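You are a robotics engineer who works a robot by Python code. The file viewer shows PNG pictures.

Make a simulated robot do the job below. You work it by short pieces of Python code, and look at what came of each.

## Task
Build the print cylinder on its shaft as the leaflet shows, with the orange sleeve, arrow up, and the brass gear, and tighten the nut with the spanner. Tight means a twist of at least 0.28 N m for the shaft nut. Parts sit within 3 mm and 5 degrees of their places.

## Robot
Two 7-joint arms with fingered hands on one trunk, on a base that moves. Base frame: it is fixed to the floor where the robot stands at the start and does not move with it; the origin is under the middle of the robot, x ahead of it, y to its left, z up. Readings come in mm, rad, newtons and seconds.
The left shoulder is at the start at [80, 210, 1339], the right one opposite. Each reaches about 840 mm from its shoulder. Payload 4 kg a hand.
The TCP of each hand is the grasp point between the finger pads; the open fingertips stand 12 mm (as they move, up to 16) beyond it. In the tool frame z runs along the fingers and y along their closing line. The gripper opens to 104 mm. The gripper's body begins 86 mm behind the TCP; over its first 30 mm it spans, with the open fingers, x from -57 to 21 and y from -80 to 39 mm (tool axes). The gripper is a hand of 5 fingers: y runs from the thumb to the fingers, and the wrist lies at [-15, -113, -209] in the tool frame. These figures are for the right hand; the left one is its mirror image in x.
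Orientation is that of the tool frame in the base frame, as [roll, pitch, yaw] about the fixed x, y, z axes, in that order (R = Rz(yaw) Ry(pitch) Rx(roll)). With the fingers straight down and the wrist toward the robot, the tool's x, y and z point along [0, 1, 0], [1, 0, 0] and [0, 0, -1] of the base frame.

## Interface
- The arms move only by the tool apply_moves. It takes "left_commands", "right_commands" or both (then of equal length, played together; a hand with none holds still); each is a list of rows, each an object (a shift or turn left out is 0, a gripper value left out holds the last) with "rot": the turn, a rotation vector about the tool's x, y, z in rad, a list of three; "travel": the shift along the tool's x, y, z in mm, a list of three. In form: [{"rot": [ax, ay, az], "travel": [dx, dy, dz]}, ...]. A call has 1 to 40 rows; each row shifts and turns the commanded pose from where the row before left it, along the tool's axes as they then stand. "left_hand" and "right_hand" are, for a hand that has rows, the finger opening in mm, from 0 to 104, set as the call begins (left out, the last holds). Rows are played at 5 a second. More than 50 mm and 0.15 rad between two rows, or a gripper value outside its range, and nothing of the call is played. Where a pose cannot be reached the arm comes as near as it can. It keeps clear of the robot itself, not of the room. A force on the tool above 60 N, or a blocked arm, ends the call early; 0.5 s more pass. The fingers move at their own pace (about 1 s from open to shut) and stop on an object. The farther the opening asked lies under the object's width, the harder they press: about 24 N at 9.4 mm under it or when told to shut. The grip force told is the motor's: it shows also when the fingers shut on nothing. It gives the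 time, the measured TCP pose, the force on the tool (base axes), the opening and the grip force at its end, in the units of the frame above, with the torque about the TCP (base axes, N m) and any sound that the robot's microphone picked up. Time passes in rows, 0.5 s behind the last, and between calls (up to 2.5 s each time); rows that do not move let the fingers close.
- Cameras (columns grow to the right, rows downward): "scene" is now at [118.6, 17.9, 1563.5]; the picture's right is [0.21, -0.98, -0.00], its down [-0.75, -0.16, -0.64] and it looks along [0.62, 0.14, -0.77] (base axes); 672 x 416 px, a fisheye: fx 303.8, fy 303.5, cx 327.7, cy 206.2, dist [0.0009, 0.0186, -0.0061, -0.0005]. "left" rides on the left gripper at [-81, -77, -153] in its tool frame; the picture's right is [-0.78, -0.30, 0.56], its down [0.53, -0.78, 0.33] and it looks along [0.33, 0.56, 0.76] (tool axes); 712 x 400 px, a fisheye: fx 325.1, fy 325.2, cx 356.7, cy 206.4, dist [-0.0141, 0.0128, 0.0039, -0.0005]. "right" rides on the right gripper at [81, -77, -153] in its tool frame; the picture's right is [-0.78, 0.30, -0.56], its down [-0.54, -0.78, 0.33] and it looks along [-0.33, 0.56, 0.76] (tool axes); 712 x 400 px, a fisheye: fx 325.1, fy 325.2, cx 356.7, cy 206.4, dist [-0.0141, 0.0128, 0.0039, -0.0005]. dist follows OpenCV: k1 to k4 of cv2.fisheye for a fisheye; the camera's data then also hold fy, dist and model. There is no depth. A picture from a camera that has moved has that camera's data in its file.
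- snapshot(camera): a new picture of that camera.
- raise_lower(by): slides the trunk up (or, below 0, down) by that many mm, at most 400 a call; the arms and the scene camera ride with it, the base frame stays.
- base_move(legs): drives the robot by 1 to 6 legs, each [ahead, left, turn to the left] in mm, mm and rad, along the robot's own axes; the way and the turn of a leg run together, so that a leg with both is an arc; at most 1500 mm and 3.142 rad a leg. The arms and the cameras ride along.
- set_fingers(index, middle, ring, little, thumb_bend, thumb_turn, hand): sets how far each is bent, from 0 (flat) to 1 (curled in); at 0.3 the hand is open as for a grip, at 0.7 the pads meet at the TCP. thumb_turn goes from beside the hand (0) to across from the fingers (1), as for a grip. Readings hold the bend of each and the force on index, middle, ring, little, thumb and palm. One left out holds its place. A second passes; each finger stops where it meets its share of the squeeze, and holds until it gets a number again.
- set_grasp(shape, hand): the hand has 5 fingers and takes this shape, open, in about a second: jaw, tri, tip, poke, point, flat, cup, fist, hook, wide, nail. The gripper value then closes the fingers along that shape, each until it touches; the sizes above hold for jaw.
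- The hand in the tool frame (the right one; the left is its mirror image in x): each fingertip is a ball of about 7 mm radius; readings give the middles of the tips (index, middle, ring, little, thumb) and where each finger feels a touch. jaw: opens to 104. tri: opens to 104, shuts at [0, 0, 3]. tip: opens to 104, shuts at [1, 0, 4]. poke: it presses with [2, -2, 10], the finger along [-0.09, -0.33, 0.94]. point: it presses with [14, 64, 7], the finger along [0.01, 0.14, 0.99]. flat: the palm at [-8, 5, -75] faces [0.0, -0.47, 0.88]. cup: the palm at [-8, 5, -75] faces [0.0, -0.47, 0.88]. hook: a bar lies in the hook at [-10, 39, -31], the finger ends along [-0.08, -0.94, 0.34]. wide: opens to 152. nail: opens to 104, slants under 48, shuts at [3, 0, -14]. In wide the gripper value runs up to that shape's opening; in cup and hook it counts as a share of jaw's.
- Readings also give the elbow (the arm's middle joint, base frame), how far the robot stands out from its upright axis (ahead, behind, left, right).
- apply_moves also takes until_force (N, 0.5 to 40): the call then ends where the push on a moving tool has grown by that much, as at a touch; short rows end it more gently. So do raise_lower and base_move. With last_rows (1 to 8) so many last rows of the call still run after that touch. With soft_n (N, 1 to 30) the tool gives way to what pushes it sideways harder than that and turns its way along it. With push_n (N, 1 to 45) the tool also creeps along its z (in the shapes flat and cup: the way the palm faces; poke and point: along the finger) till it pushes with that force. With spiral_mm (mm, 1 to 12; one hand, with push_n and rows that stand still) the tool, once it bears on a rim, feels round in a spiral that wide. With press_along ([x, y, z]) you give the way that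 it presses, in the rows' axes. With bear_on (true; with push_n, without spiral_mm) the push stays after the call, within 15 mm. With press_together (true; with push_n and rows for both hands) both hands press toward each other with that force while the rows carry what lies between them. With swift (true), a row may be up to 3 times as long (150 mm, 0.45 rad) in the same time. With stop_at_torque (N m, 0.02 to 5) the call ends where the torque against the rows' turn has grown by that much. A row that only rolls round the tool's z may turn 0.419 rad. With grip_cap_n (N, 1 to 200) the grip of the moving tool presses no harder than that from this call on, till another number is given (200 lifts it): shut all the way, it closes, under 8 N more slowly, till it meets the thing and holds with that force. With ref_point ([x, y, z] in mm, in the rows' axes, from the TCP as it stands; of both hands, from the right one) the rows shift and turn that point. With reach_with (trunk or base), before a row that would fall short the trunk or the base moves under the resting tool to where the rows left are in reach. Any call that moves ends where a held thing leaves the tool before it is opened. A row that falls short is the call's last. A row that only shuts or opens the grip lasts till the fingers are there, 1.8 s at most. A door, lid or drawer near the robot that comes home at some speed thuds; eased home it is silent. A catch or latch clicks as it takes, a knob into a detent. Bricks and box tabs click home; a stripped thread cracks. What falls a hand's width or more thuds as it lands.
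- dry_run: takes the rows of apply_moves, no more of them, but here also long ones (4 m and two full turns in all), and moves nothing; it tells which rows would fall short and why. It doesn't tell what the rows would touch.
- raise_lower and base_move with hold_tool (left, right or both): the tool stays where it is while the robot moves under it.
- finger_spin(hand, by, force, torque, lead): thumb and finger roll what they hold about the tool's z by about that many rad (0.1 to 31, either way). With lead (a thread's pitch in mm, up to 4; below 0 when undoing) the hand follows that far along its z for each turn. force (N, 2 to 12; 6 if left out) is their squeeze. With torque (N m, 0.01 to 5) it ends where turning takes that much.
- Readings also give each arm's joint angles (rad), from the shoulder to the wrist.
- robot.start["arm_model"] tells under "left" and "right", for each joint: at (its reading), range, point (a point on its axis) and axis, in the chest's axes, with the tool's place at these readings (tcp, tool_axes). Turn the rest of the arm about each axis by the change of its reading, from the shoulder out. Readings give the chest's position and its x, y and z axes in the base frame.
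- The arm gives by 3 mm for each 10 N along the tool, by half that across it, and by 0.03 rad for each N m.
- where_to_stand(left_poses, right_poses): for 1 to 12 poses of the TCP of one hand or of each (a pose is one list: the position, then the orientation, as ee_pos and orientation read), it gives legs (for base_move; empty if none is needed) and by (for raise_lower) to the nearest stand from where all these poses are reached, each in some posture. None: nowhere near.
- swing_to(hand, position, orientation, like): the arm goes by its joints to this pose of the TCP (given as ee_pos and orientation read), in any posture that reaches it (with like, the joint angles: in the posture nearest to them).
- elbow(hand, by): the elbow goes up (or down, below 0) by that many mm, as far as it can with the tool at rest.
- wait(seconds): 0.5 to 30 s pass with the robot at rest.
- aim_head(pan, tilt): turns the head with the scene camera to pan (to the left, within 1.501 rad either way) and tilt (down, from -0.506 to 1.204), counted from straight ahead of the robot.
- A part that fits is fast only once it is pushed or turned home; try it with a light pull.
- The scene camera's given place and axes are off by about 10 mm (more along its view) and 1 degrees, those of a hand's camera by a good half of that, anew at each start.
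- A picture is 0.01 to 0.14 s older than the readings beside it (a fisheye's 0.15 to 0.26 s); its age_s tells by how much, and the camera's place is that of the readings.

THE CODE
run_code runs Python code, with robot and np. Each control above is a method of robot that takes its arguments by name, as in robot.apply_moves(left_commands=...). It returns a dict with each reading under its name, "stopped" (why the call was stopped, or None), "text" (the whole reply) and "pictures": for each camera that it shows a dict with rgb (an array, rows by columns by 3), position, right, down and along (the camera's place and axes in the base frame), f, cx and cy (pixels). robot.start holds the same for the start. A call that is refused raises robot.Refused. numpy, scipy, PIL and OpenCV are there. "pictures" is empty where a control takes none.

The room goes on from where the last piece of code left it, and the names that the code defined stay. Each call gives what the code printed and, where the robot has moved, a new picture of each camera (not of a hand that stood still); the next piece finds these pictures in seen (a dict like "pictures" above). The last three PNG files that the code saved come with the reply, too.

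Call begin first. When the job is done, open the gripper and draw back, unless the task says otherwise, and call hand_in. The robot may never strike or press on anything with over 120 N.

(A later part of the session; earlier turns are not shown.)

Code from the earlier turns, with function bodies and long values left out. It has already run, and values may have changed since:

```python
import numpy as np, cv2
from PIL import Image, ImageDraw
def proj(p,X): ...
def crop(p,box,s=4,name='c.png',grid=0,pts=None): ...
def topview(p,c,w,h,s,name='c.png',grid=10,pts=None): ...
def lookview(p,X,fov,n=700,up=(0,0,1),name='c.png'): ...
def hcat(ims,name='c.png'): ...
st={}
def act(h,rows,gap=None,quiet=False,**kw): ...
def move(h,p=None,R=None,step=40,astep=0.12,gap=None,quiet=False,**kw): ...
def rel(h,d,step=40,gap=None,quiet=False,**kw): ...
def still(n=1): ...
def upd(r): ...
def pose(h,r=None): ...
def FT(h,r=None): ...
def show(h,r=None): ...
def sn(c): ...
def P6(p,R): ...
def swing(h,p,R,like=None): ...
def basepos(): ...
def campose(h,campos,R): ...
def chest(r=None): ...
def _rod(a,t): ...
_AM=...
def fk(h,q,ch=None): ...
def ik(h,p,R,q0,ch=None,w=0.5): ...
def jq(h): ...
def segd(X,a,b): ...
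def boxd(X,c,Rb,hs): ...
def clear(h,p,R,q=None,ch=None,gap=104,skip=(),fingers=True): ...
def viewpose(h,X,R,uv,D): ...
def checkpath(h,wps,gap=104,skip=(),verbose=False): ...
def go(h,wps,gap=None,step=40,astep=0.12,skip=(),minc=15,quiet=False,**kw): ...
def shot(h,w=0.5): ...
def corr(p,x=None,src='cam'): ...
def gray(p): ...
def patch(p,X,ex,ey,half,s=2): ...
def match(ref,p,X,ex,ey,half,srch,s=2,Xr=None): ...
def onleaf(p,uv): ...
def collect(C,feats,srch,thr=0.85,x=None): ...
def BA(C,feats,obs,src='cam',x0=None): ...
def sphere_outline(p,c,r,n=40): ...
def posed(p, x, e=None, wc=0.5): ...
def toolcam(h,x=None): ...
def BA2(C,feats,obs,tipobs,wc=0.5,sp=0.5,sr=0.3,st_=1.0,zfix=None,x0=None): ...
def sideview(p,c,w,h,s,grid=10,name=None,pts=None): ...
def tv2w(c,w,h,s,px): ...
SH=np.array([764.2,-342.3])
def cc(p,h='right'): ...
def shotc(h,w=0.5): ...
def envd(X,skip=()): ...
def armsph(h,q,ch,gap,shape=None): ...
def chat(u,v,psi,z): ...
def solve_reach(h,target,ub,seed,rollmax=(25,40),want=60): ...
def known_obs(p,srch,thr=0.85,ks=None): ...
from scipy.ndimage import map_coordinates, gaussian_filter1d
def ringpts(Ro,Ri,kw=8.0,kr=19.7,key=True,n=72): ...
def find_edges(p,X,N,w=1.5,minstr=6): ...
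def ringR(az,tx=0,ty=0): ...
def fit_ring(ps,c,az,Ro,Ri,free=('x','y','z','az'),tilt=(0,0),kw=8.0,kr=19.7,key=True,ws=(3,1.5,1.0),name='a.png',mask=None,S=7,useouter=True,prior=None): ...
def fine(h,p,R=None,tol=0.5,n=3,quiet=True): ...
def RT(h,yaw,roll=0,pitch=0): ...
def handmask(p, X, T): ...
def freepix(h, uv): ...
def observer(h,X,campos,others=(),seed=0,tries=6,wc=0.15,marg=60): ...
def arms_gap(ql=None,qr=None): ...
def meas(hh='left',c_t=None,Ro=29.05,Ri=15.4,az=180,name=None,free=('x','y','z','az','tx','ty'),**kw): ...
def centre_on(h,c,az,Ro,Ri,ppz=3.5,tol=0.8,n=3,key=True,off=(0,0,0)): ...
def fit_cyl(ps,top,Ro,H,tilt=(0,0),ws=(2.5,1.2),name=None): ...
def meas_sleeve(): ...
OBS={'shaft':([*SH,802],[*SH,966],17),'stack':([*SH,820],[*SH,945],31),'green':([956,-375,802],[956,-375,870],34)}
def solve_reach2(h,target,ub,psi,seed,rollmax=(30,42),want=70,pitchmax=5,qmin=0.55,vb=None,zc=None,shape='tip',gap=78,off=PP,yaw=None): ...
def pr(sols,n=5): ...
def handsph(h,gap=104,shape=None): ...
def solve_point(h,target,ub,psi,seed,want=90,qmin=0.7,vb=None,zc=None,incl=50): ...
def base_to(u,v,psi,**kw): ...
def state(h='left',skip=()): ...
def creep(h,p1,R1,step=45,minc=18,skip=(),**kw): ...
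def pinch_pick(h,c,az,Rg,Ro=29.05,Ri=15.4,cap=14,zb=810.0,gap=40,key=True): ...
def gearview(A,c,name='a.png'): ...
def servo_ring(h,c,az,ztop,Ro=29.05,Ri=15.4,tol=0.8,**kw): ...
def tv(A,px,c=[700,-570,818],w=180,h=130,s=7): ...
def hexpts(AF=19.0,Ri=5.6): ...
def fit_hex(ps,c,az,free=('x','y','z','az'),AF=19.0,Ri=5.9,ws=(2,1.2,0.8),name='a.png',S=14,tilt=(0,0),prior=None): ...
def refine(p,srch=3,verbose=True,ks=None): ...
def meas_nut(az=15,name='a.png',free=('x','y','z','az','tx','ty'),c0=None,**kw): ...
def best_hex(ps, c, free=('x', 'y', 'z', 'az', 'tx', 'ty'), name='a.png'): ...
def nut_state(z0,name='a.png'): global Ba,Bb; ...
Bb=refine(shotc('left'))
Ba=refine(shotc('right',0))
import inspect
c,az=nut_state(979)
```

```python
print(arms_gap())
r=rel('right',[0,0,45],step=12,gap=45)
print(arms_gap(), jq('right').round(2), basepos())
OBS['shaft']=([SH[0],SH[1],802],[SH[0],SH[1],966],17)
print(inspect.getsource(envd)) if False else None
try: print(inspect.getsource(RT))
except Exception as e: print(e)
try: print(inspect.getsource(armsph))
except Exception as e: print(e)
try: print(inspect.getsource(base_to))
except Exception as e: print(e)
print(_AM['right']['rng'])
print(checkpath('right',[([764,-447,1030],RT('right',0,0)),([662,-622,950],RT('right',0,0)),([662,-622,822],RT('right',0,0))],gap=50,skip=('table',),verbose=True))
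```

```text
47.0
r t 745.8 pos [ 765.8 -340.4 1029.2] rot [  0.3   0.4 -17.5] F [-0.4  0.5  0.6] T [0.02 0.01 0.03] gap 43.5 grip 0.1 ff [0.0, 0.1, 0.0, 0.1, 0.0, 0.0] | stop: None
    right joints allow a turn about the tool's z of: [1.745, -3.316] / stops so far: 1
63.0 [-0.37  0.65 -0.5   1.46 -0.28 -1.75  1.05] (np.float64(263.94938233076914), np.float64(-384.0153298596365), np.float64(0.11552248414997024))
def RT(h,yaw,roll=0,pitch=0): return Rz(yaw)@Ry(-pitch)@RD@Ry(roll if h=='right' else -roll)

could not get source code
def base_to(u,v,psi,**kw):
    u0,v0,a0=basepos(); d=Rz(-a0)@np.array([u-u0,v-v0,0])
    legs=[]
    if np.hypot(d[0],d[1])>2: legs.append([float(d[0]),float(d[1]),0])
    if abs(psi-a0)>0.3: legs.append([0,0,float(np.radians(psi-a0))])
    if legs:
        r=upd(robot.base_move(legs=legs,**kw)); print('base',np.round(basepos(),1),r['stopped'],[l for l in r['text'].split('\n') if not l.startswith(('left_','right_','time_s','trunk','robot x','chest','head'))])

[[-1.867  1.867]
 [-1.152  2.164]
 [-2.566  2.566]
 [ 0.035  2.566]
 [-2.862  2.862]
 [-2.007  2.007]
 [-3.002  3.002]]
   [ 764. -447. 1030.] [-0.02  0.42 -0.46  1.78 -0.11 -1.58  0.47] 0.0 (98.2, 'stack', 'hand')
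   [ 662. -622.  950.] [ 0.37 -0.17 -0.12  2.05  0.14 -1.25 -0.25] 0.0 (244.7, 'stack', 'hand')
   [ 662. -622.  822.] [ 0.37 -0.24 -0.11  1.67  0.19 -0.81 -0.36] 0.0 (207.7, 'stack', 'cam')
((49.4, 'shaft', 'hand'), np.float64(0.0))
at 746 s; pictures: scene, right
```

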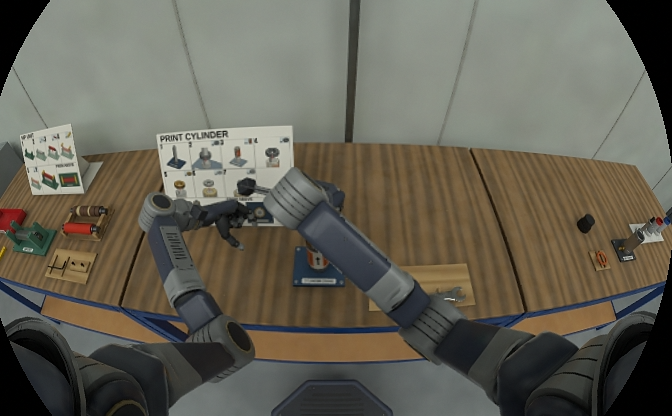

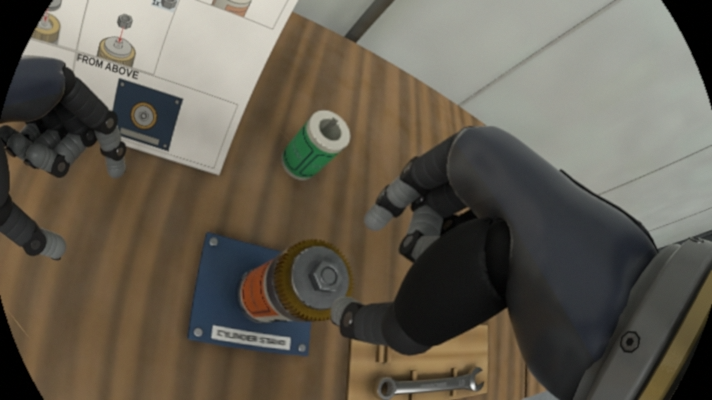

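```python
ch0=chest(); print(ch0[0])
def chs(du,dv,dz=0): return (ch0[0]+np.array([du,dv,dz]),ch0[1])
pl,Rl=pose('left')
for du,dv in [(0,0),(-20,-60),(-20,-100),(-20,-140)]:
    ch=chs(du,dv); print('base',264+du,-384+dv)
    q,e=ik('left',pl,Rl,jq('left'),ch); print('  left',q.round(2),round(e,1))
    q=jq('right')
    for nm,p,R in [('t0',[764,-447,982],RT('right',0)),('t-30',[SH[0]-52,SH[1]-91,982],RT('right',-30)),('t+30',[SH[0]+52,SH[1]-91,982],RT('right',30)),('hi',[662,-622,1000],RT('right',0)),('pick',[662,-622,822],RT('right',0))]:
        q,e=ik('right',np.array(p,float),R,q,ch); print('  ',nm,q.round(2),round(e,1),fk('right',q,ch)[2][3].round())
```

```text
[ 266.912 -380.907 1340.6  ]
base 264 -384
  left [-0.07  0.5   0.7   1.27  0.49 -1.61 -0.72] 0.0
   t0 [-0.04  0.32 -0.43  1.71 -0.16 -1.42  0.47] 0.0 [ 421. -595. 1050.]
   t-30 [-0.25  0.32 -0.48  1.71 -0.47 -1.76  1.11] 0.0 [ 421. -580. 1050.]
   t+30 [ 0.07  0.5  -0.41  1.47  0.3  -1.29 -0.15] 0.0 [ 471. -606. 1069.]
   hi [ 0.34 -0.07 -0.11  2.16  0.13 -1.46 -0.2 ] 0.0 [ 305. -579. 1043.]
   pick [ 0.34 -0.24 -0.08  1.67  0.19 -0.81 -0.35] 0.0 [ 258. -562. 1054.]
base 244 -444
  left [ 0.13  0.65  0.67  1.06  0.42 -1.64 -0.84] 0.0
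   t0 [-0.15  0.47 -0.51  1.53 -0.16 -1.43  0.65] 0.0 [ 445. -641. 1066.]
   t-30 [-0.38  0.5  -0.51  1.5  -0.41 -1.78  1.26] 0.0 [ 446. -612. 1069.]
   t+30 [-0.05  0.62 -0.47  1.3   0.28 -1.21  0.01] 0.0 [ 485. -651. 1087.]
   hi [ 0.18 -0.02 -0.24  2.11 -0.04 -1.45  0.05] 0.0 [ 300. -651. 1041.]
   pick [ 0.19 -0.19 -0.2   1.63 -0.05 -0.8   0.02] 0.0 [ 249. -640. 1050.]
base 244 -484
  left [ 0.26  0.72  0.65  0.94  0.39 -1.66 -0.91] 0.0
   t0 [-0.24  0.54 -0.53  1.44 -0.17 -1.44  0.76] 0.0 [ 463. -666. 1075.]
   t-30 [-0.48  0.58 -0.51  1.37 -0.38 -1.8   1.35] 0.0 [ 462. -629. 1081.]
   t+30 [-0.14  0.68 -0.5   1.23  0.25 -1.19  0.11] 0.0 [ 498. -676. 1096.]
   hi [ 0.07  0.01 -0.3   2.09 -0.14 -1.47  0.2 ] 0.0 [ 306. -695. 1041.]
   pick [ 0.08 -0.17 -0.26  1.61 -0.19 -0.81  0.25] 0.0 [ 253. -690. 1049.]
base 244 -524
  left [ 0.38  0.8   0.62  0.8   0.36 -1.66 -0.98] 0.0
   t0 [-0.34  0.62 -0.54  1.33 -0.17 -1.44  0.85] 0.0 [ 479. -686. 1087.]
   t-30 [-0.58  0.67 -0.49  1.23 -0.35 -1.79  1.43] 0.0 [ 474. -642. 1096.]
   t+30 [-0.24  0.74 -0.5   1.13  0.22 -1.16  0.19] 0.0 [ 510. -695. 1107.]
   hi [-0.06  0.05 -0.34  2.05 -0.22 -1.5   0.36] 0.0 [ 321. -737. 1040.]
   pick [-0.04 -0.13 -0.3   1.58 -0.31 -0.86  0.47] 0.0 [ 266. -739. 1046.]
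at 746 s; pictures: none, as the robot has not moved
```

```python
for du,dv,dz in [(-80,0,-40),(-110,0,-60),(-110,-30,-80),(-130,0,-80)]:
    ch=chs(du,dv,dz); print('base',264+du,-384+dv,dz)
    q,e=ik('left',pl,Rl,jq('left'),ch); print('  left',q.round(2),round(e,1))
    q=jq('right')
    for nm,p,R in [('t0',[764,-447,982],RT('right',0)),('t-30',[SH[0]-52,SH[1]-91,982],RT('right',-30)),('t+30',[SH[0]+52,SH[1]-91,982],RT('right',30)),('hi',[662,-622,1000],RT('right',0)),('pick',[662,-622,822],RT('right',0))]:
        q,e=ik('right',np.array(p,float),R,q,ch); print('  ',nm,q.round(2),round(e,1),fk('right',q,ch)[2][3].round())
```

```text
base 184 -384 -40
  left [ 0.02  0.77  0.62  0.98  0.38 -1.55 -0.68] 0.0
   t0 [-0.02  0.62 -0.43  1.45 -0.03 -1.44  0.46] 0.0 [ 423. -594. 1046.]
   t-30 [-0.21  0.59 -0.45  1.5  -0.34 -1.75  1.04] 0.0 [ 414. -566. 1042.]
   t+30 [ 0.01  0.79 -0.35  1.15  0.38 -1.26 -0.19] 0.0 [ 464. -598. 1077.]
   hi [ 0.3   0.29 -0.15  1.95  0.12 -1.6  -0.09] 0.0 [ 327. -612. 1008.]
   pick [ 0.3   0.03 -0.14  1.58  0.12 -0.97 -0.19] 0.0 [ 253. -590. 1000.]
base 154 -384 -60
  left [ 0.06  0.89  0.59  0.85  0.35 -1.52 -0.66] 0.0
   t0 [-0.04  0.73 -0.41  1.34  0.01 -1.43  0.44] 0.0 [ 421. -591. 1046.]
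   t-30 [-0.21  0.7  -0.43  1.4  -0.3  -1.74  1.02] 0.0 [ 411. -560. 1040.]
   t+30 [-0.03  0.91 -0.3   1.    0.39 -1.25 -0.23] 0.0 [ 459. -590. 1082.]
   hi [ 0.26  0.42 -0.13  1.86  0.12 -1.63 -0.07] 0.0 [ 334. -619.  999.]
   pick [ 0.27  0.14 -0.13  1.53  0.11 -1.03 -0.15] 0.0 [ 255. -599.  981.]
base 154 -414 -80
  left [ 0.13  0.94  0.58  0.82  0.34 -1.57 -0.68] 0.0
   t0 [-0.11  0.8  -0.42  1.31  0.   -1.48  0.5 ] 0.0 [ 436. -606. 1038.]
   t-30 [-0.28  0.78 -0.43  1.35 -0.3  -1.8   1.06] 0.0 [ 426. -572. 1035.]
   t+30 [-0.09  0.96 -0.3   0.98  0.37 -1.27 -0.16] 0.0 [ 468. -605. 1073.]
   hi [ 0.18  0.47 -0.15  1.89  0.08 -1.7   0.02] 0.0 [ 349. -644.  984.]
   pick [ 0.19  0.14 -0.15  1.6   0.05 -1.09 -0.04] 0.0 [ 256. -628.  961.]
base 134 -384 -80
  left [ 0.08  0.97  0.57  0.75  0.33 -1.5  -0.64] 0.0
   t0 [-0.05  0.82 -0.39  1.27  0.04 -1.44  0.43] 0.0 [ 421. -587. 1043.]
   t-30 [-0.21  0.78 -0.41  1.34 -0.28 -1.75  0.99] 0.0 [ 410. -555. 1035.]
   t+30 [-0.05  1.   -0.26  0.9   0.39 -1.25 -0.26] 0.0 [ 456. -582. 1083.]
   hi [ 0.23  0.52 -0.1   1.8   0.12 -1.67 -0.06] 0.0 [ 342. -621.  991.]
   pick [ 0.23  0.22 -0.11  1.51  0.11 -1.09 -0.13] 0.0 [ 258. -603.  964.]
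at 746 s; pictures: none, as the robot has not moved
```

```python
r=go('right',[([764,-400,1045],RT('right',-10)),([770,-540,1045],RT('right',0))],gap=55,step=35)
print(state('left'))
base_to(155,-384,0)
r=upd(robot.raise_lower(by=-60)); show('right'); show('left'); state('left'); state('right')
r=upd(robot.set_grasp(shape='tri',hand='right')); 
r=act('right',still(2),gap=50)
```

```text
r t 747.7 pos [ 770.4 -544.6 1043.7] rot [ 0.1  0.1 -0.1] F [-0.3 -0.   0.1] T [ 0.02 -0.03 -0.02] gap 53.2 grip 0.0 ff [0.0, 0.0, 0.0, 0.1, 0.0, 0.0] | stop: None
    right joints allow a turn about the tool's z of: [3.142, -3.491] / stops so far: 1
   q [-0.08  0.5   0.7   1.28  0.49 -1.61 -0.71] elbow [ 467. -193. 1068.] wrist [ 712.  -21. 1116.] chest z 1340 {'table': 174, 'wall': 445, 'leaflet': 127, 'strut': 141, 'shaft': 142, 'stack': 128, 'green': 209}
{'table': 174, 'wall': 445, 'leaflet': 127, 'strut': 141, 'shaft': 142, 'stack': 128, 'green': 209}
base [ 152.4 -380.2    0.4] None ['stands out: [579.0, 270.0, 420.0, 287.0]', 'stops so far: 1']
r t 750.8 pos [ 662.9 -543.3  983.1] rot [0.1 0.1 0. ] F [-0.5  0.   0.3] T [0.   0.01 0.  ] gap 53.2 grip 0.1 ff [0.1, 0.1, 0.0, 0.0, 0.0, 0.1] | stop: None
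    stops so far: 1
l t 750.8 pos [ 672.  -168.9  882.8] rot [-30.1   0.1 -20. ] F [ 0.9 -0.6  0.1] T [0.05 0.05 0.01] gap 54.6 grip 0.0 ff [0.0, 0.0, 0.0, 0.1, 0.0, 0.0] | stop: None
    stops so far: 1
   q [-0.07  0.5   0.7   1.28  0.5  -1.61 -0.71] elbow [ 361. -192. 1010.] wrist [ 602.  -19. 1058.] chest z 1281 {'table': 115, 'wall': 552, 'leaflet': 190, 'strut': 247, 'shaft': 146, 'stack': 132, 'green': 266}
   q [ 0.19  0.39 -0.35  1.87  0.02 -1.6   0.19] elbow [ 325. -616.  995.] wrist [ 545. -557. 1195.] chest z 1281 {'table': 223, 'wall': 568, 'leaflet': 366, 'strut': 435, 'shaft': 184, 'stack': 175, 'green': 283}
r t 753.2 pos [ 662.8 -543.2  982.6] rot [0.  0.1 0. ] F [-0.  -0.1  0.3] T [ 0.01  0.02 -0.01] gap 50.0 grip 0.0 ff [0.0, 0.0, 0.1, 0.0, 0.0, 0.1] | stop: None
    right joints allow a turn about the tool's z of: [3.142, -3.491] / stops so far: 1
at 753 s; pictures: scene, right, left
```

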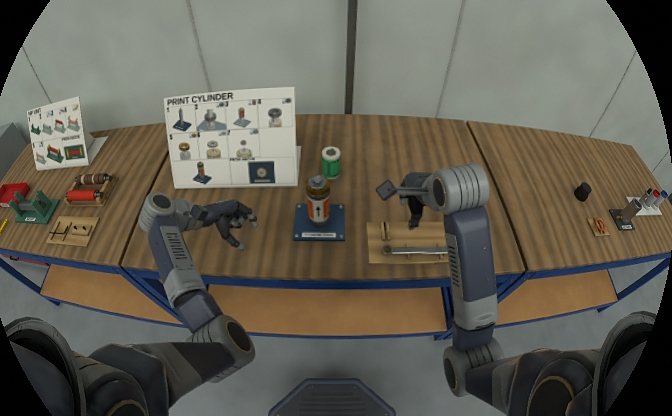

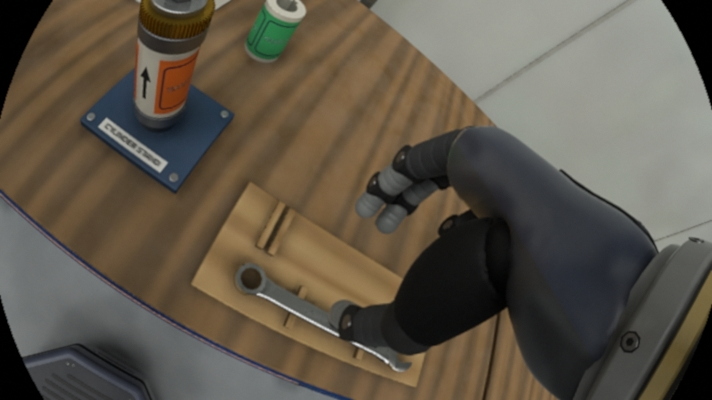

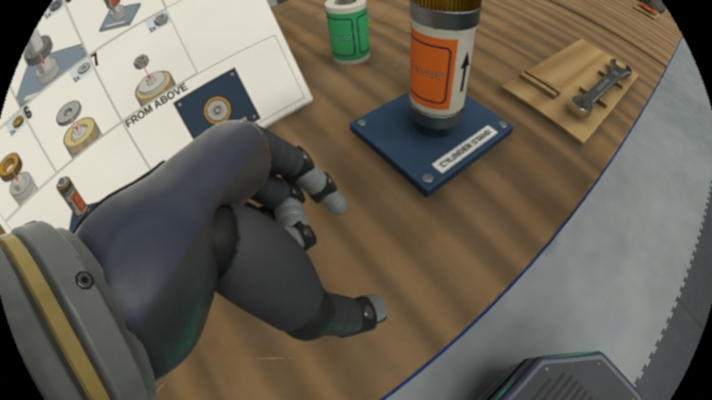

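```python
r=go('left',[([760,-160,950],RT('left',-20,30))],step=30)
r=go('right',[([690,-640,900],RT('right',0))],step=30,skip=('table',)); state('right')
S1=shotc('right'); 
r=go('right',[([640,-640,880],RT('right',0))],step=30,skip=('table',)); state('right')
S2=shotc('right')
a=topview(S1,[663,-630,822],300,80,4,None); b=topview(S2,[663,-630,822],300,80,4,None)
im=Image.new('RGB',(1200,640)); im.paste(a,(0,0)); im.paste(b,(0,320)); im.save('a.png')
Image.fromarray(S1['rgb']).save('b.png')
```

```text
l t 754.6 pos [ 758.9 -160.1  947.7] rot [-30.1   0.1 -20. ] F [-0.6 -0.6  0.1] T [ 0.02  0.   -0.01] gap 54.6 grip 0.1 ff [0.1, 0.0, 0.0, 0.1, 0.1, 0.0] | stop: None
    left joints allow a turn about the tool's z of: [0.698, -2.269] / stops so far: 1
r t 756.6 pos [ 689.4 -640.1  899.3] rot [0.1 0.1 0. ] F [-0.2  0.3  0.7] T [-0.02  0.02 -0.03] gap 49.8 grip 0.0 ff [0.0, 0.0, 0.1, 0.1, 0.0, 0.0] | stop: None
    right joints allow a turn about the tool's z of: [3.142, -2.967] / stops so far: 1
   q [ 0.38  0.3  -0.23  1.62  0.15 -1.28 -0.12] elbow [ 301. -620.  988.] wrist [ 572. -654. 1110.] chest z 1281 {'table': 139, 'wall': 542, 'leaflet': 402, 'strut': 492, 'shaft': 230, 'stack': 223, 'green': 299}
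r t 758.0 pos [ 640.8 -640.4  881.3] rot [-0.1  0.   0. ] F [ 0.8 -0.8 -0.5] T [-0.04  0.01 -0.01] gap 49.8 grip 0.0 ff [0.0, 0.1, 0.1, 0.0, 0.0, 0.0] | stop: None
    right joints allow a turn about the tool's z of: [3.491, -3.316] / stops so far: 1
   q [ 0.42  0.12 -0.22  1.76  0.15 -1.25 -0.2 ] elbow [ 250. -600.  984.] wrist [ 522. -655. 1092.] chest z 1281 {'table': 122, 'wall': 590, 'leaflet': 419, 'strut': 518, 'shaft': 256, 'stack': 247, 'green': 329}
at 758 s; pictures: scene, right, left, a.png, b.png
```

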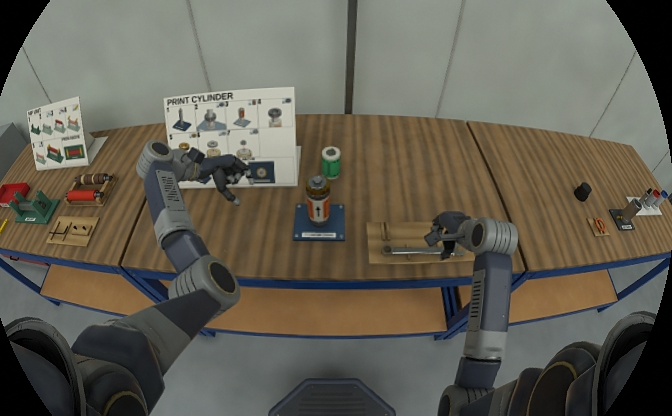

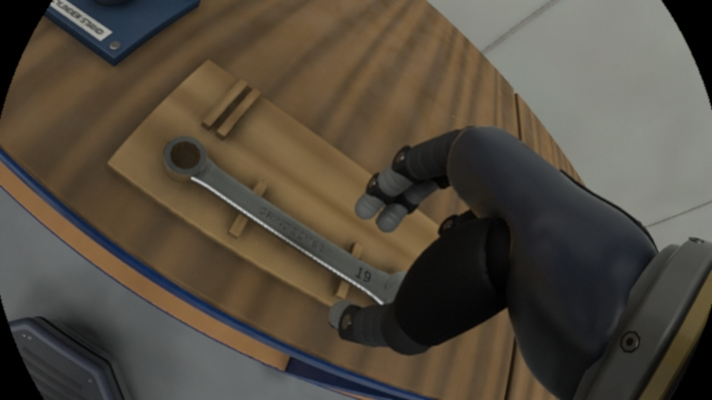

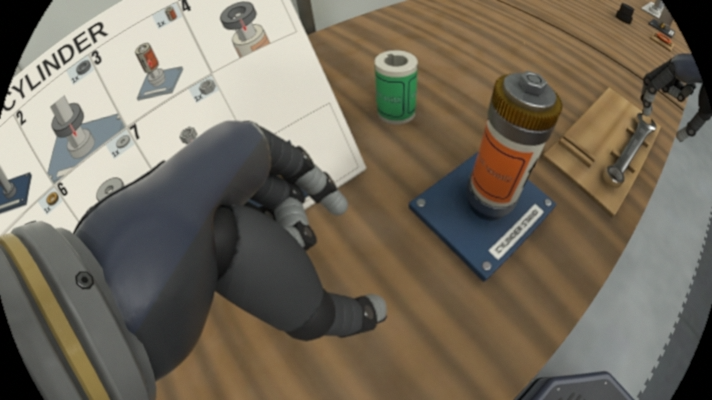

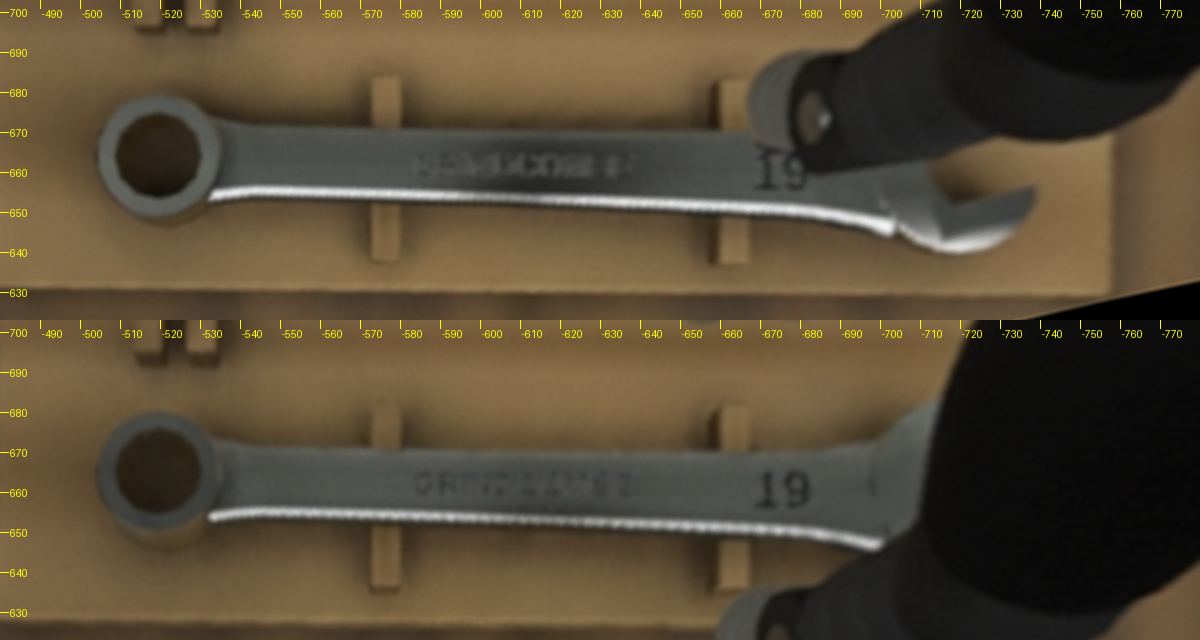

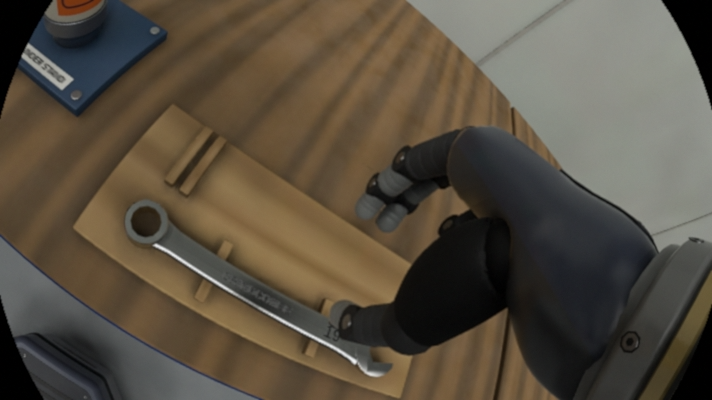

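```python
r=go('right',[([662,-560,868],RT('right',0))],step=30,skip=('table',)); 
S3=shotc('right')
c,az,par=fit_ring([S1,S2,S3],[663.8,-520,824.8],0,15.2,10.6,free=('x','y','z','Ro','Ri'),key=False,S=9)
hcat([topview(p,c,40,40,11,None,grid=0) for p in (S1,S2,S3)],'b.png')
hcat([lookview(p,c+[0,-10,-5],70,450,name=None) for p in (S2,S3,shotc('left'))],'c.png')
```

```text
r t 759.5 pos [ 661.3 -560.2  867.5] rot [-0.2  0.   0. ] F [0.4 0.2 0.1] T [0.   0.04 0.  ] gap 49.8 grip 0.0 ff [0.1, 0.0, 0.0, 0.0, 0.0, 0.0] | stop: None
    right joints allow a turn about the tool's z of: [3.142, -3.316] / stops so far: 1
ring {'x': 662.89, 'y': -520.62, 'z': 826.89, 'Ro': 14.56, 'Ri': 10.39} n 398 med 0.13
at 760 s; pictures: scene, right, a.png, b.png, c.png
```

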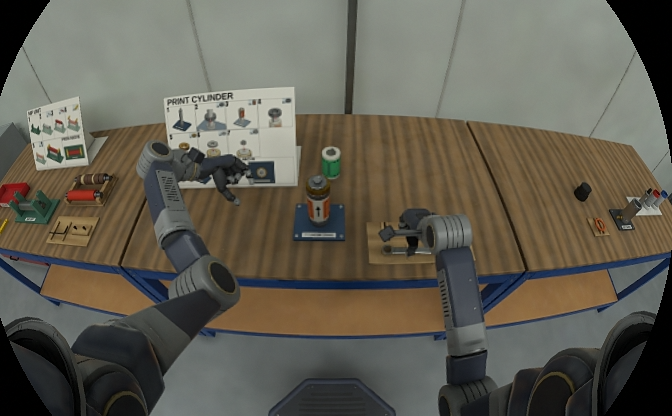

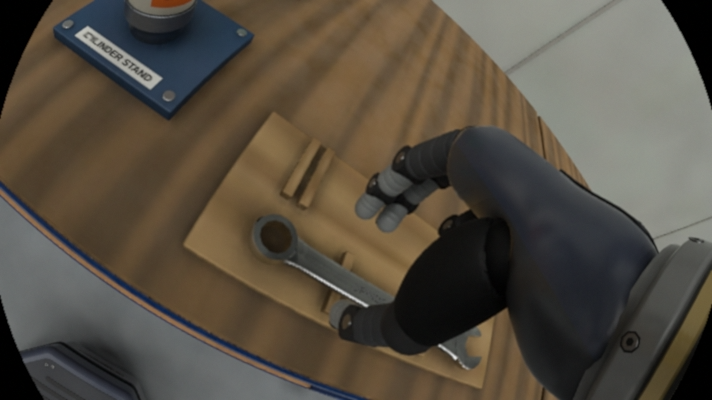

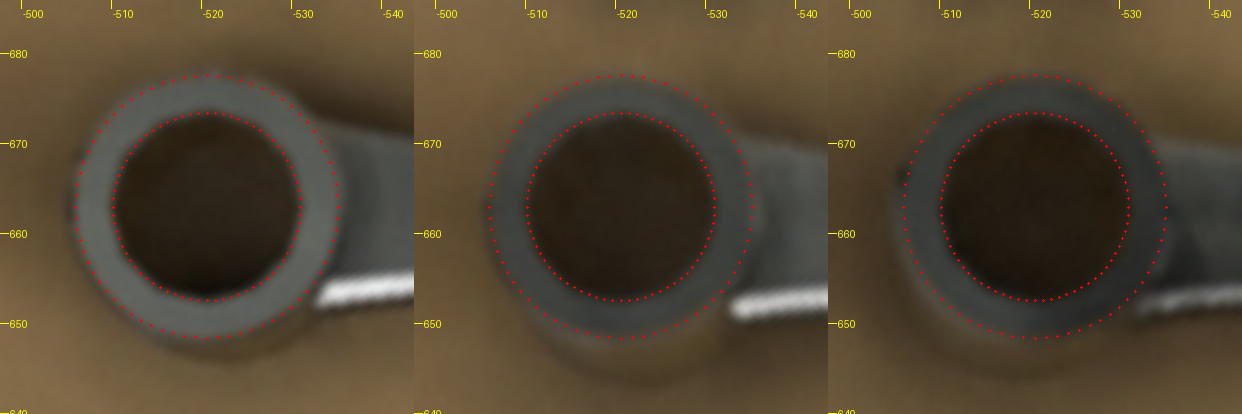

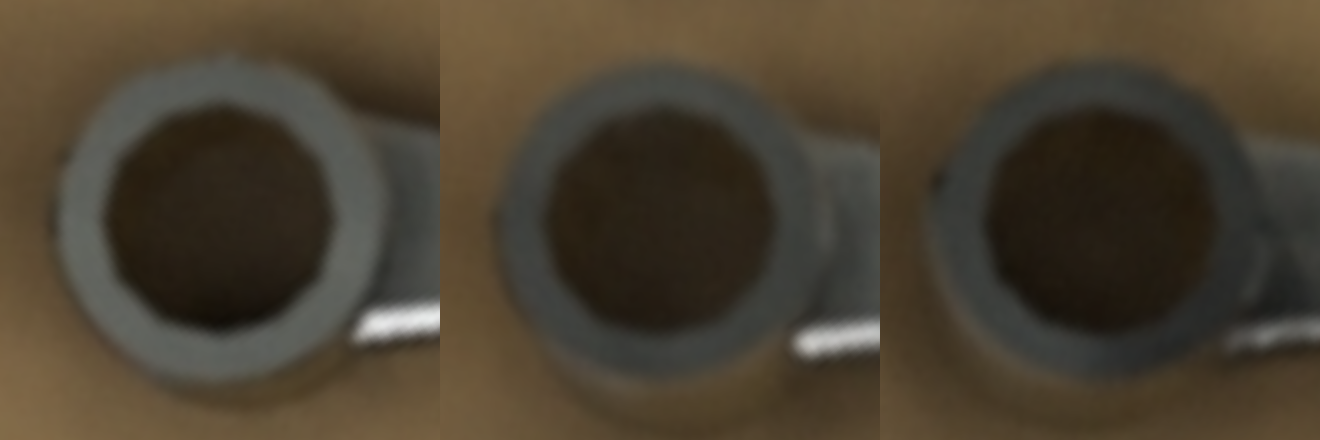

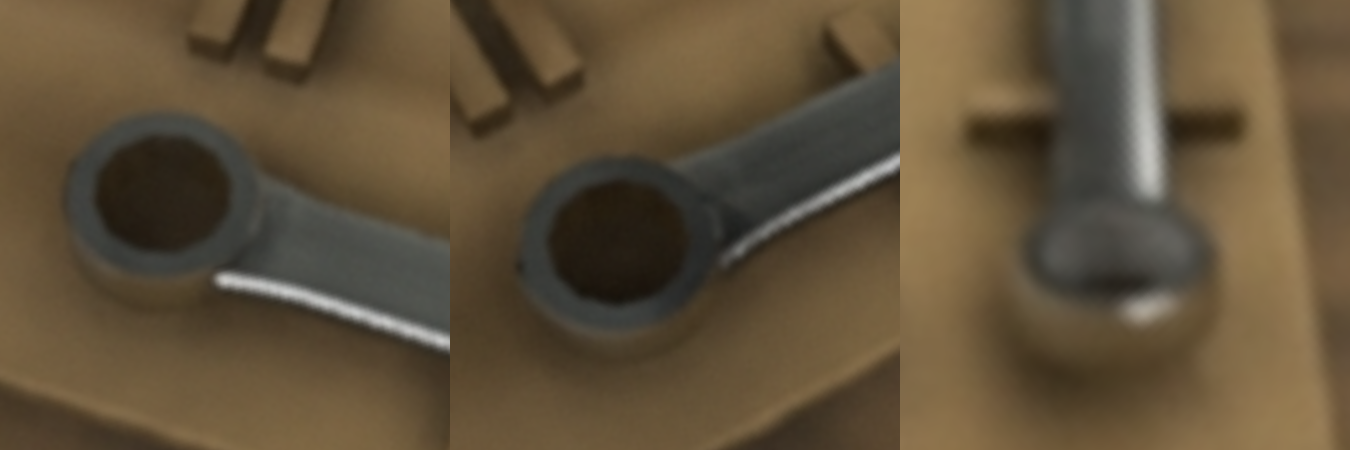

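```python
def phase12(p,c,Ri=10.4,tilt=(0,0)):
    a=np.radians(np.arange(0,360,2.)); R=ringR(0,*tilt); N=np.stack([np.cos(a),np.sin(a),0*a],1)@R.T
    X=np.array(c)+Ri*N; t=np.arange(-1.6,1.61,0.1); Q=X[:,None]+t[None,:,None]*N[:,None]
    uv=proj(p,Q.reshape(-1,3)); im=p['rgb'].astype(np.float32)
    v=np.stack([map_coordinates(im[...,k],[uv[:,1],uv[:,0]],order=3) for k in range(3)],-1).reshape(len(a),len(t),3)
    g=np.linalg.norm(gaussian_filter1d(v,1.5,axis=1,order=1),axis=2)**2; r=(g*t).sum(1)/g.sum(1)
    z=(r*np.exp(12j*a)).mean(); return round(np.degrees(np.angle(z))/12,2),round(2*abs(z),3)
RING0=c.copy()
for p in (S1,S2,S3): print(phase12(p,RING0))
# handle edges
for p in (S1,S2):
    out=[]
    for v in (-560,-590,-605,-620,-635,-650):
        us=np.arange(646,678,0.2); X=np.stack([us,0*us+v,0*us+821],1)
        prof=np.mean([np.stack([map_coordinates(p['rgb'][...,k].astype(float),proj(p,X+[0,dv,0])[:,::-1].T,order=1) for k in range(3)],1) for dv in np.arange(-3,3.1)],0)
        rb=(prof[:,0]-prof[:,2])/prof.sum(1); m=rb<0.09
        out.append((v,us[m].min().round(1),us[m].max().round(1),us[prof.sum(1).argmax()].round(1)))
    print(p['position'].round(),[tuple(map(float,o)) for o in out])
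r=go('right',[([661,-620,850],RT('right',-0.8))],gap=4,step=20,skip=('table',))
r=rel('right',[0,0,-22],step=2,until_force=2)
print(st['right_finger tips'] if 'right_finger tips' in st else [k for k in st if k.startswith('right')])
```

```text
(np.float64(-0.62), np.float64(0.111))
(np.float64(-0.16), np.float64(0.123))
(np.float64(-0.04), np.float64(0.119))
[ 613. -563. 1041.] [(-560.0, 653.4, 671.4, 655.2), (-590.0, 652.6, 670.8, 654.4), (-605.0, 652.4, 670.6, 654.0), (-620.0, 651.6, 670.4, 653.4), (-635.0, 650.8, 670.4, 652.8), (-650.0, 650.0, 670.4, 652.2)]
[ 565. -563. 1023.] [(-560.0, 653.4, 671.4, 655.2), (-590.0, 652.6, 671.0, 654.4), (-605.0, 652.4, 670.6, 654.0), (-620.0, 652.0, 670.4, 653.4), (-635.0, 651.0, 670.4, 652.8), (-650.0, 650.0, 670.6, 652.2)]
r t 761.7 pos [ 663.4 -618.2  848.4] rot [ 0.1 -0.1 -0.8] F [ 0.2 -0.3 -0.2] T [-0.01 -0.04  0.02] gap 19.9 grip 0.0 ff [0.1, 0.1, 0.0, 0.0, 0.0, 0.1] | stop: None
    right joints allow a turn about the tool's z of: [3.142, -3.142] / stops so far: 1
r t 764.4 pos [ 662.3 -617.5  833.2] rot [ 0.  -0.1 -0.8] F [ 0.4 -0.   0.4] T [-0.02 -0.01  0.  ] gap 3.4 grip 0.0 ff [0.0, 0.5, 0.0, 0.0, 0.0, 0.1] | stop: stopped in row 11 (right hand): the force on the tool changed by as much as was asked; the commanded pose now lies on the row's line, as far along as the tool got
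    right joints allow a turn about the tool's z of: [2.967, -2.967] / stops so far: 1 / stopped in row 11 (right hand): the force on the tool changed by as much as was asked; the commanded pose now lies on the row's line, as far along as the tool got
['right_ee_pos', 'right_orientation', 'right_ft_force', 'right_wrist_torque', 'right_finger_gap', 'right_finger_force', 'right_shape', 'right_bend', 'right_finger forces', 'right_fingertips', 'right_joint angles', 'right_elbow', "right joints allow a turn about the tool's z of", 'right_mean force', 'right hand out of reach, approached as far as the arm can', 'right_touch']
at 764 s; pictures: scene, right
```

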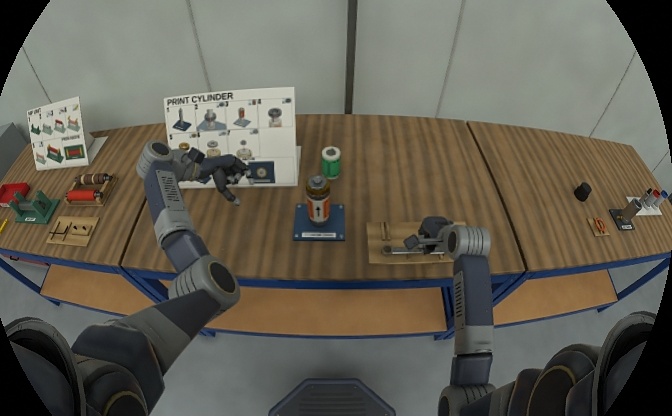

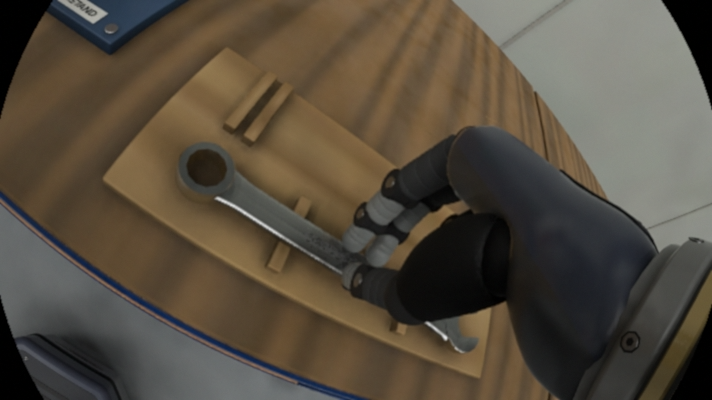

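```python
print(st['right_fingertips'], st.get('right_touch'))
p,R=pose('right'); tips=np.array(st['right_fingertips']); print(tips)
r=rel('right',[0,0,8],step=8,quiet=True)
r=act('right',still(3),gap=40)
print(st['right_fingertips'])
Rg=RT('right',-0.9)
r=move('right',[661.0,-622,832],Rg,step=6)
S4=shotc('right')
```

```text
[[8.2, 9.0, 3.4], [-9.6, 9.0, 3.8], [-24.1, -7.4, -54.9], [-36.1, -7.7, -62.2], [-0.2, -9.5, 2.6]] [None, [-10.7, 7.1, 11.6], None, None, None]
[[  8.2   9.    3.4]
 [ -9.6   9.    3.8]
 [-24.1  -7.4 -54.9]
 [-36.1  -7.7 -62.2]
 [ -0.2  -9.5   2.6]]
r t 766.3 pos [ 661.4 -616.7  840.4] rot [ 0.  -0.1 -0.8] F [-0.1  1.4 -0.3] T [ 0.01 -0.01 -0.04] gap 37.2 grip 0.1 ff [0.0, 0.1, 0.0, 0.0, 0.0, 0.1] | stop: None
    right joints allow a turn about the tool's z of: [2.967, -3.142] / stops so far: 1
[[7.6, 26.8, 3.8], [-9.1, 27.1, 4.0], [-24.1, -7.4, -54.9], [-36.1, -7.7, -62.2], [-0.8, -28.0, 3.1]]
r t 767.2 pos [ 661.4 -621.7  833. ] rot [ 0.1 -0.1 -0.8] F [-0.2  0.3  0.2] T [-0.01  0.01  0.02] gap 37.2 grip 0.0 ff [0.1, 0.0, 0.1, 0.1, 0.1, 0.0] | stop: None
    right joints allow a turn about the tool's z of: [2.967, -2.967] / stops so far: 1
at 768 s; pictures: scene, right
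```

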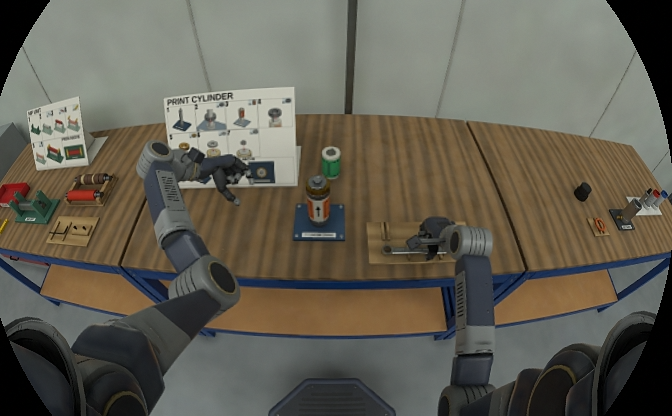

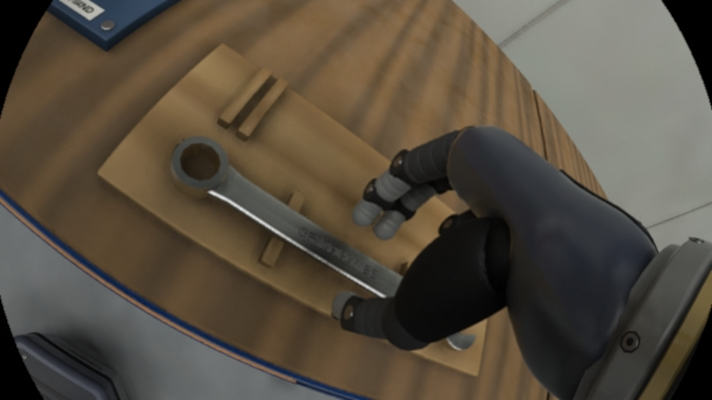

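```python
r=upd(robot.wait(seconds=2)); F0,T0=FT('right'); print('zero',F0,T0,st.get('right_mean force'))
r=move('right',[661.0,-626,822.3],Rg,step=3,until_force=3)
p,R=pose('right')
if abs(p[2]-822.3)>0.8 or abs(p[0]-661)>1: r=move('right',p+0.7*(np.array([661.0,-626,822.3])-p),Rg,step=3)
```

```text
zero [-0.302 -0.33   0.   ] [-0.021  0.037 -0.04 ] [0.01, -0.09, 0.04]
r t 771.0 pos [ 661.9 -629.4  821.7] rot [ 0.1  0.3 -0.8] F [-0.6 -1.1 -0.2] T [-0.02 -0.02  0.01] gap 37.2 grip 0.0 ff [0.0, 0.0, 0.0, 0.0, 0.0, 0.0] | stop: None
    right joints allow a turn about the tool's z of: [2.967, -2.967] / stops so far: 1
at 771 s; pictures: scene, right
```

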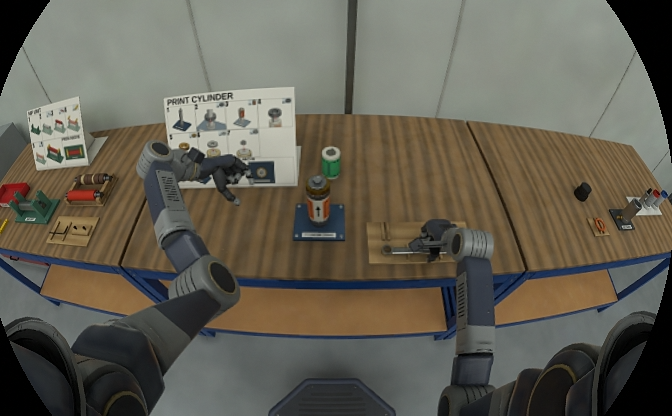

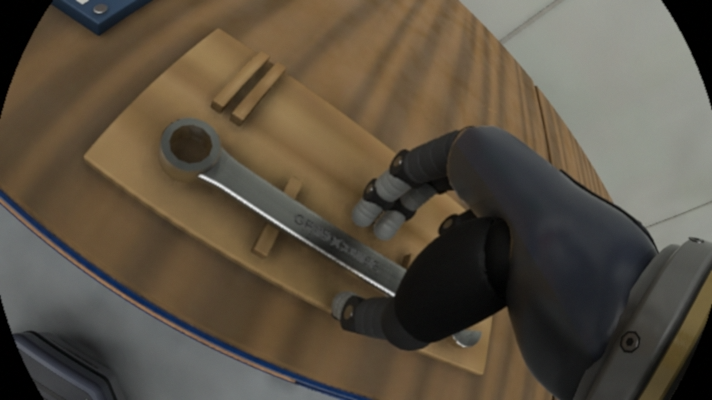

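```python
S5=shotc('right'); PICK=pose('right')
r=act('right',still(4),gap=0,grip_cap_n=6); print(st['right_fingertips'],st.get('right_touch'))
r=act('right',still(4),gap=0,grip_cap_n=20); print(st['right_fingertips'],st.get('right_touch'))
S6=shotc('right')
hcat([crop(p,(130,90,430,330),2.2,None) for p in (S5,S6)],'a.png')
```

```text
r t 773.4 pos [ 662.1 -629.   821.6] rot [-0.1  0.3 -0.8] F [0.8 0.1 0.4] T [-0.03  0.01  0.04] gap 15.3 grip 5.9 ff [2.7, 3.4, 0.0, 0.0, 5.8, 0.1] | stop: None
    right joints allow a turn about the tool's z of: [2.967, -2.967] / stops so far: 1
[[8.4, 15.0, 4.1], [-9.2, 14.4, 3.3], [-23.9, -6.7, -61.4], [-35.8, -7.1, -66.8], [-0.7, -15.7, 2.4]] [[8.3, 9.5, 3.6], [-8.6, 8.4, 4.8], None, None, [-0.1, -11.9, 3.2]]
r t 774.3 pos [ 662.  -629.   821.6] rot [-0.1  0.3 -0.8] F [-0.5  0.5  1.1] T [ 0.01 -0.02  0.01] gap 12.5 grip 20.8 ff [9.8, 10.0, 0.0, 0.1, 19.8, 0.1] | stop: None
    right joints allow a turn about the tool's z of: [2.967, -2.967] / stops so far: 1
[[8.9, 13.3, 4.7], [-9.2, 14.4, 3.3], [-25.8, -5.0, -64.8], [-36.1, -6.1, -70.2], [-0.1, -15.3, 3.0]] [[7.6, 9.9, 4.3], [-8.9, 8.5, 4.8], None, None, [-0.2, -9.5, 2.4]]
at 775 s; pictures: scene, right, a.png
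```

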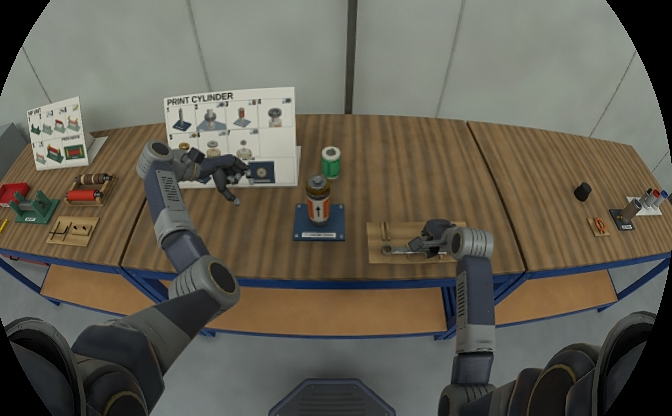

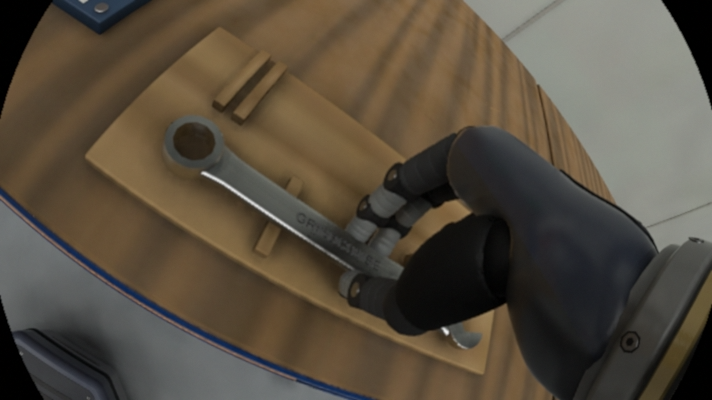

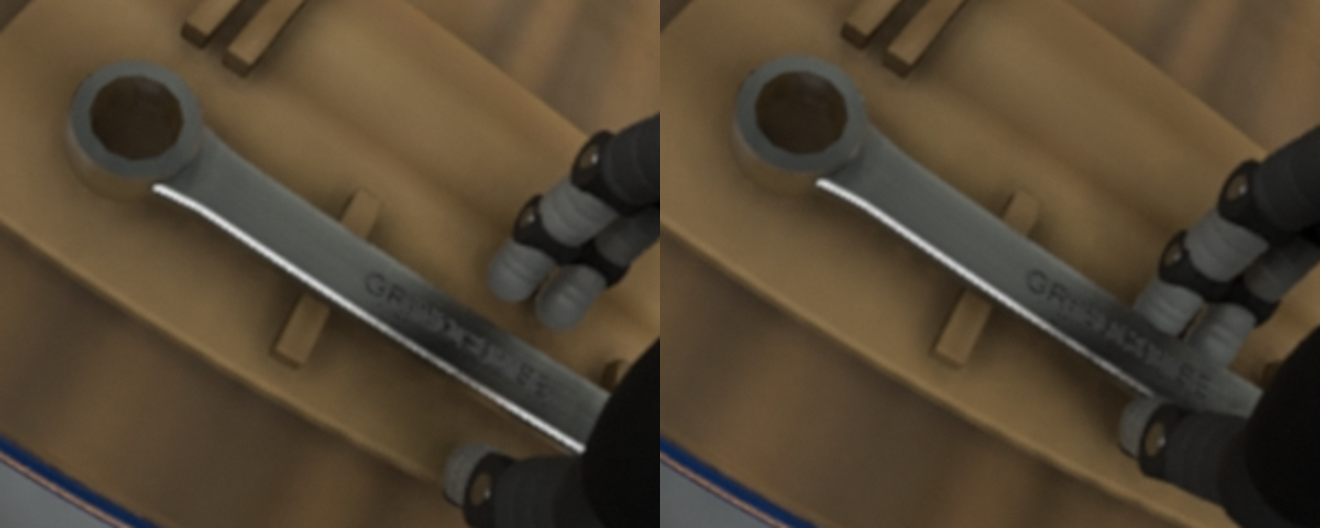

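```python
r=rel('right',[0,0,8],step=2)
r=upd(robot.wait(seconds=1.5)); print(st.get('right_mean force'),FT('right'))
S7=shotc('right')
hcat([crop(p,(130,90,500,370),1.8,None) for p in (S6,S7)],'a.png')
```

```text
r t 775.9 pos [ 661.2 -627.6  830.8] rot [-0.1  0.3 -0.8] F [-0.7 -0.1 -2. ] T [0.   0.   0.03] gap 12.4 grip 20.1 ff [9.8, 9.8, 0.1, 0.1, 19.5, 0.0] | stop: None
    right joints allow a turn about the tool's z of: [2.967, -2.967] / stops so far: 1
[-0.07, -0.13, -1.64] (array([ 0.562,  0.88 , -2.8  ]), array([-0.022, -0.004, -0.01 ]))
at 778 s; pictures: scene, right, a.png
```

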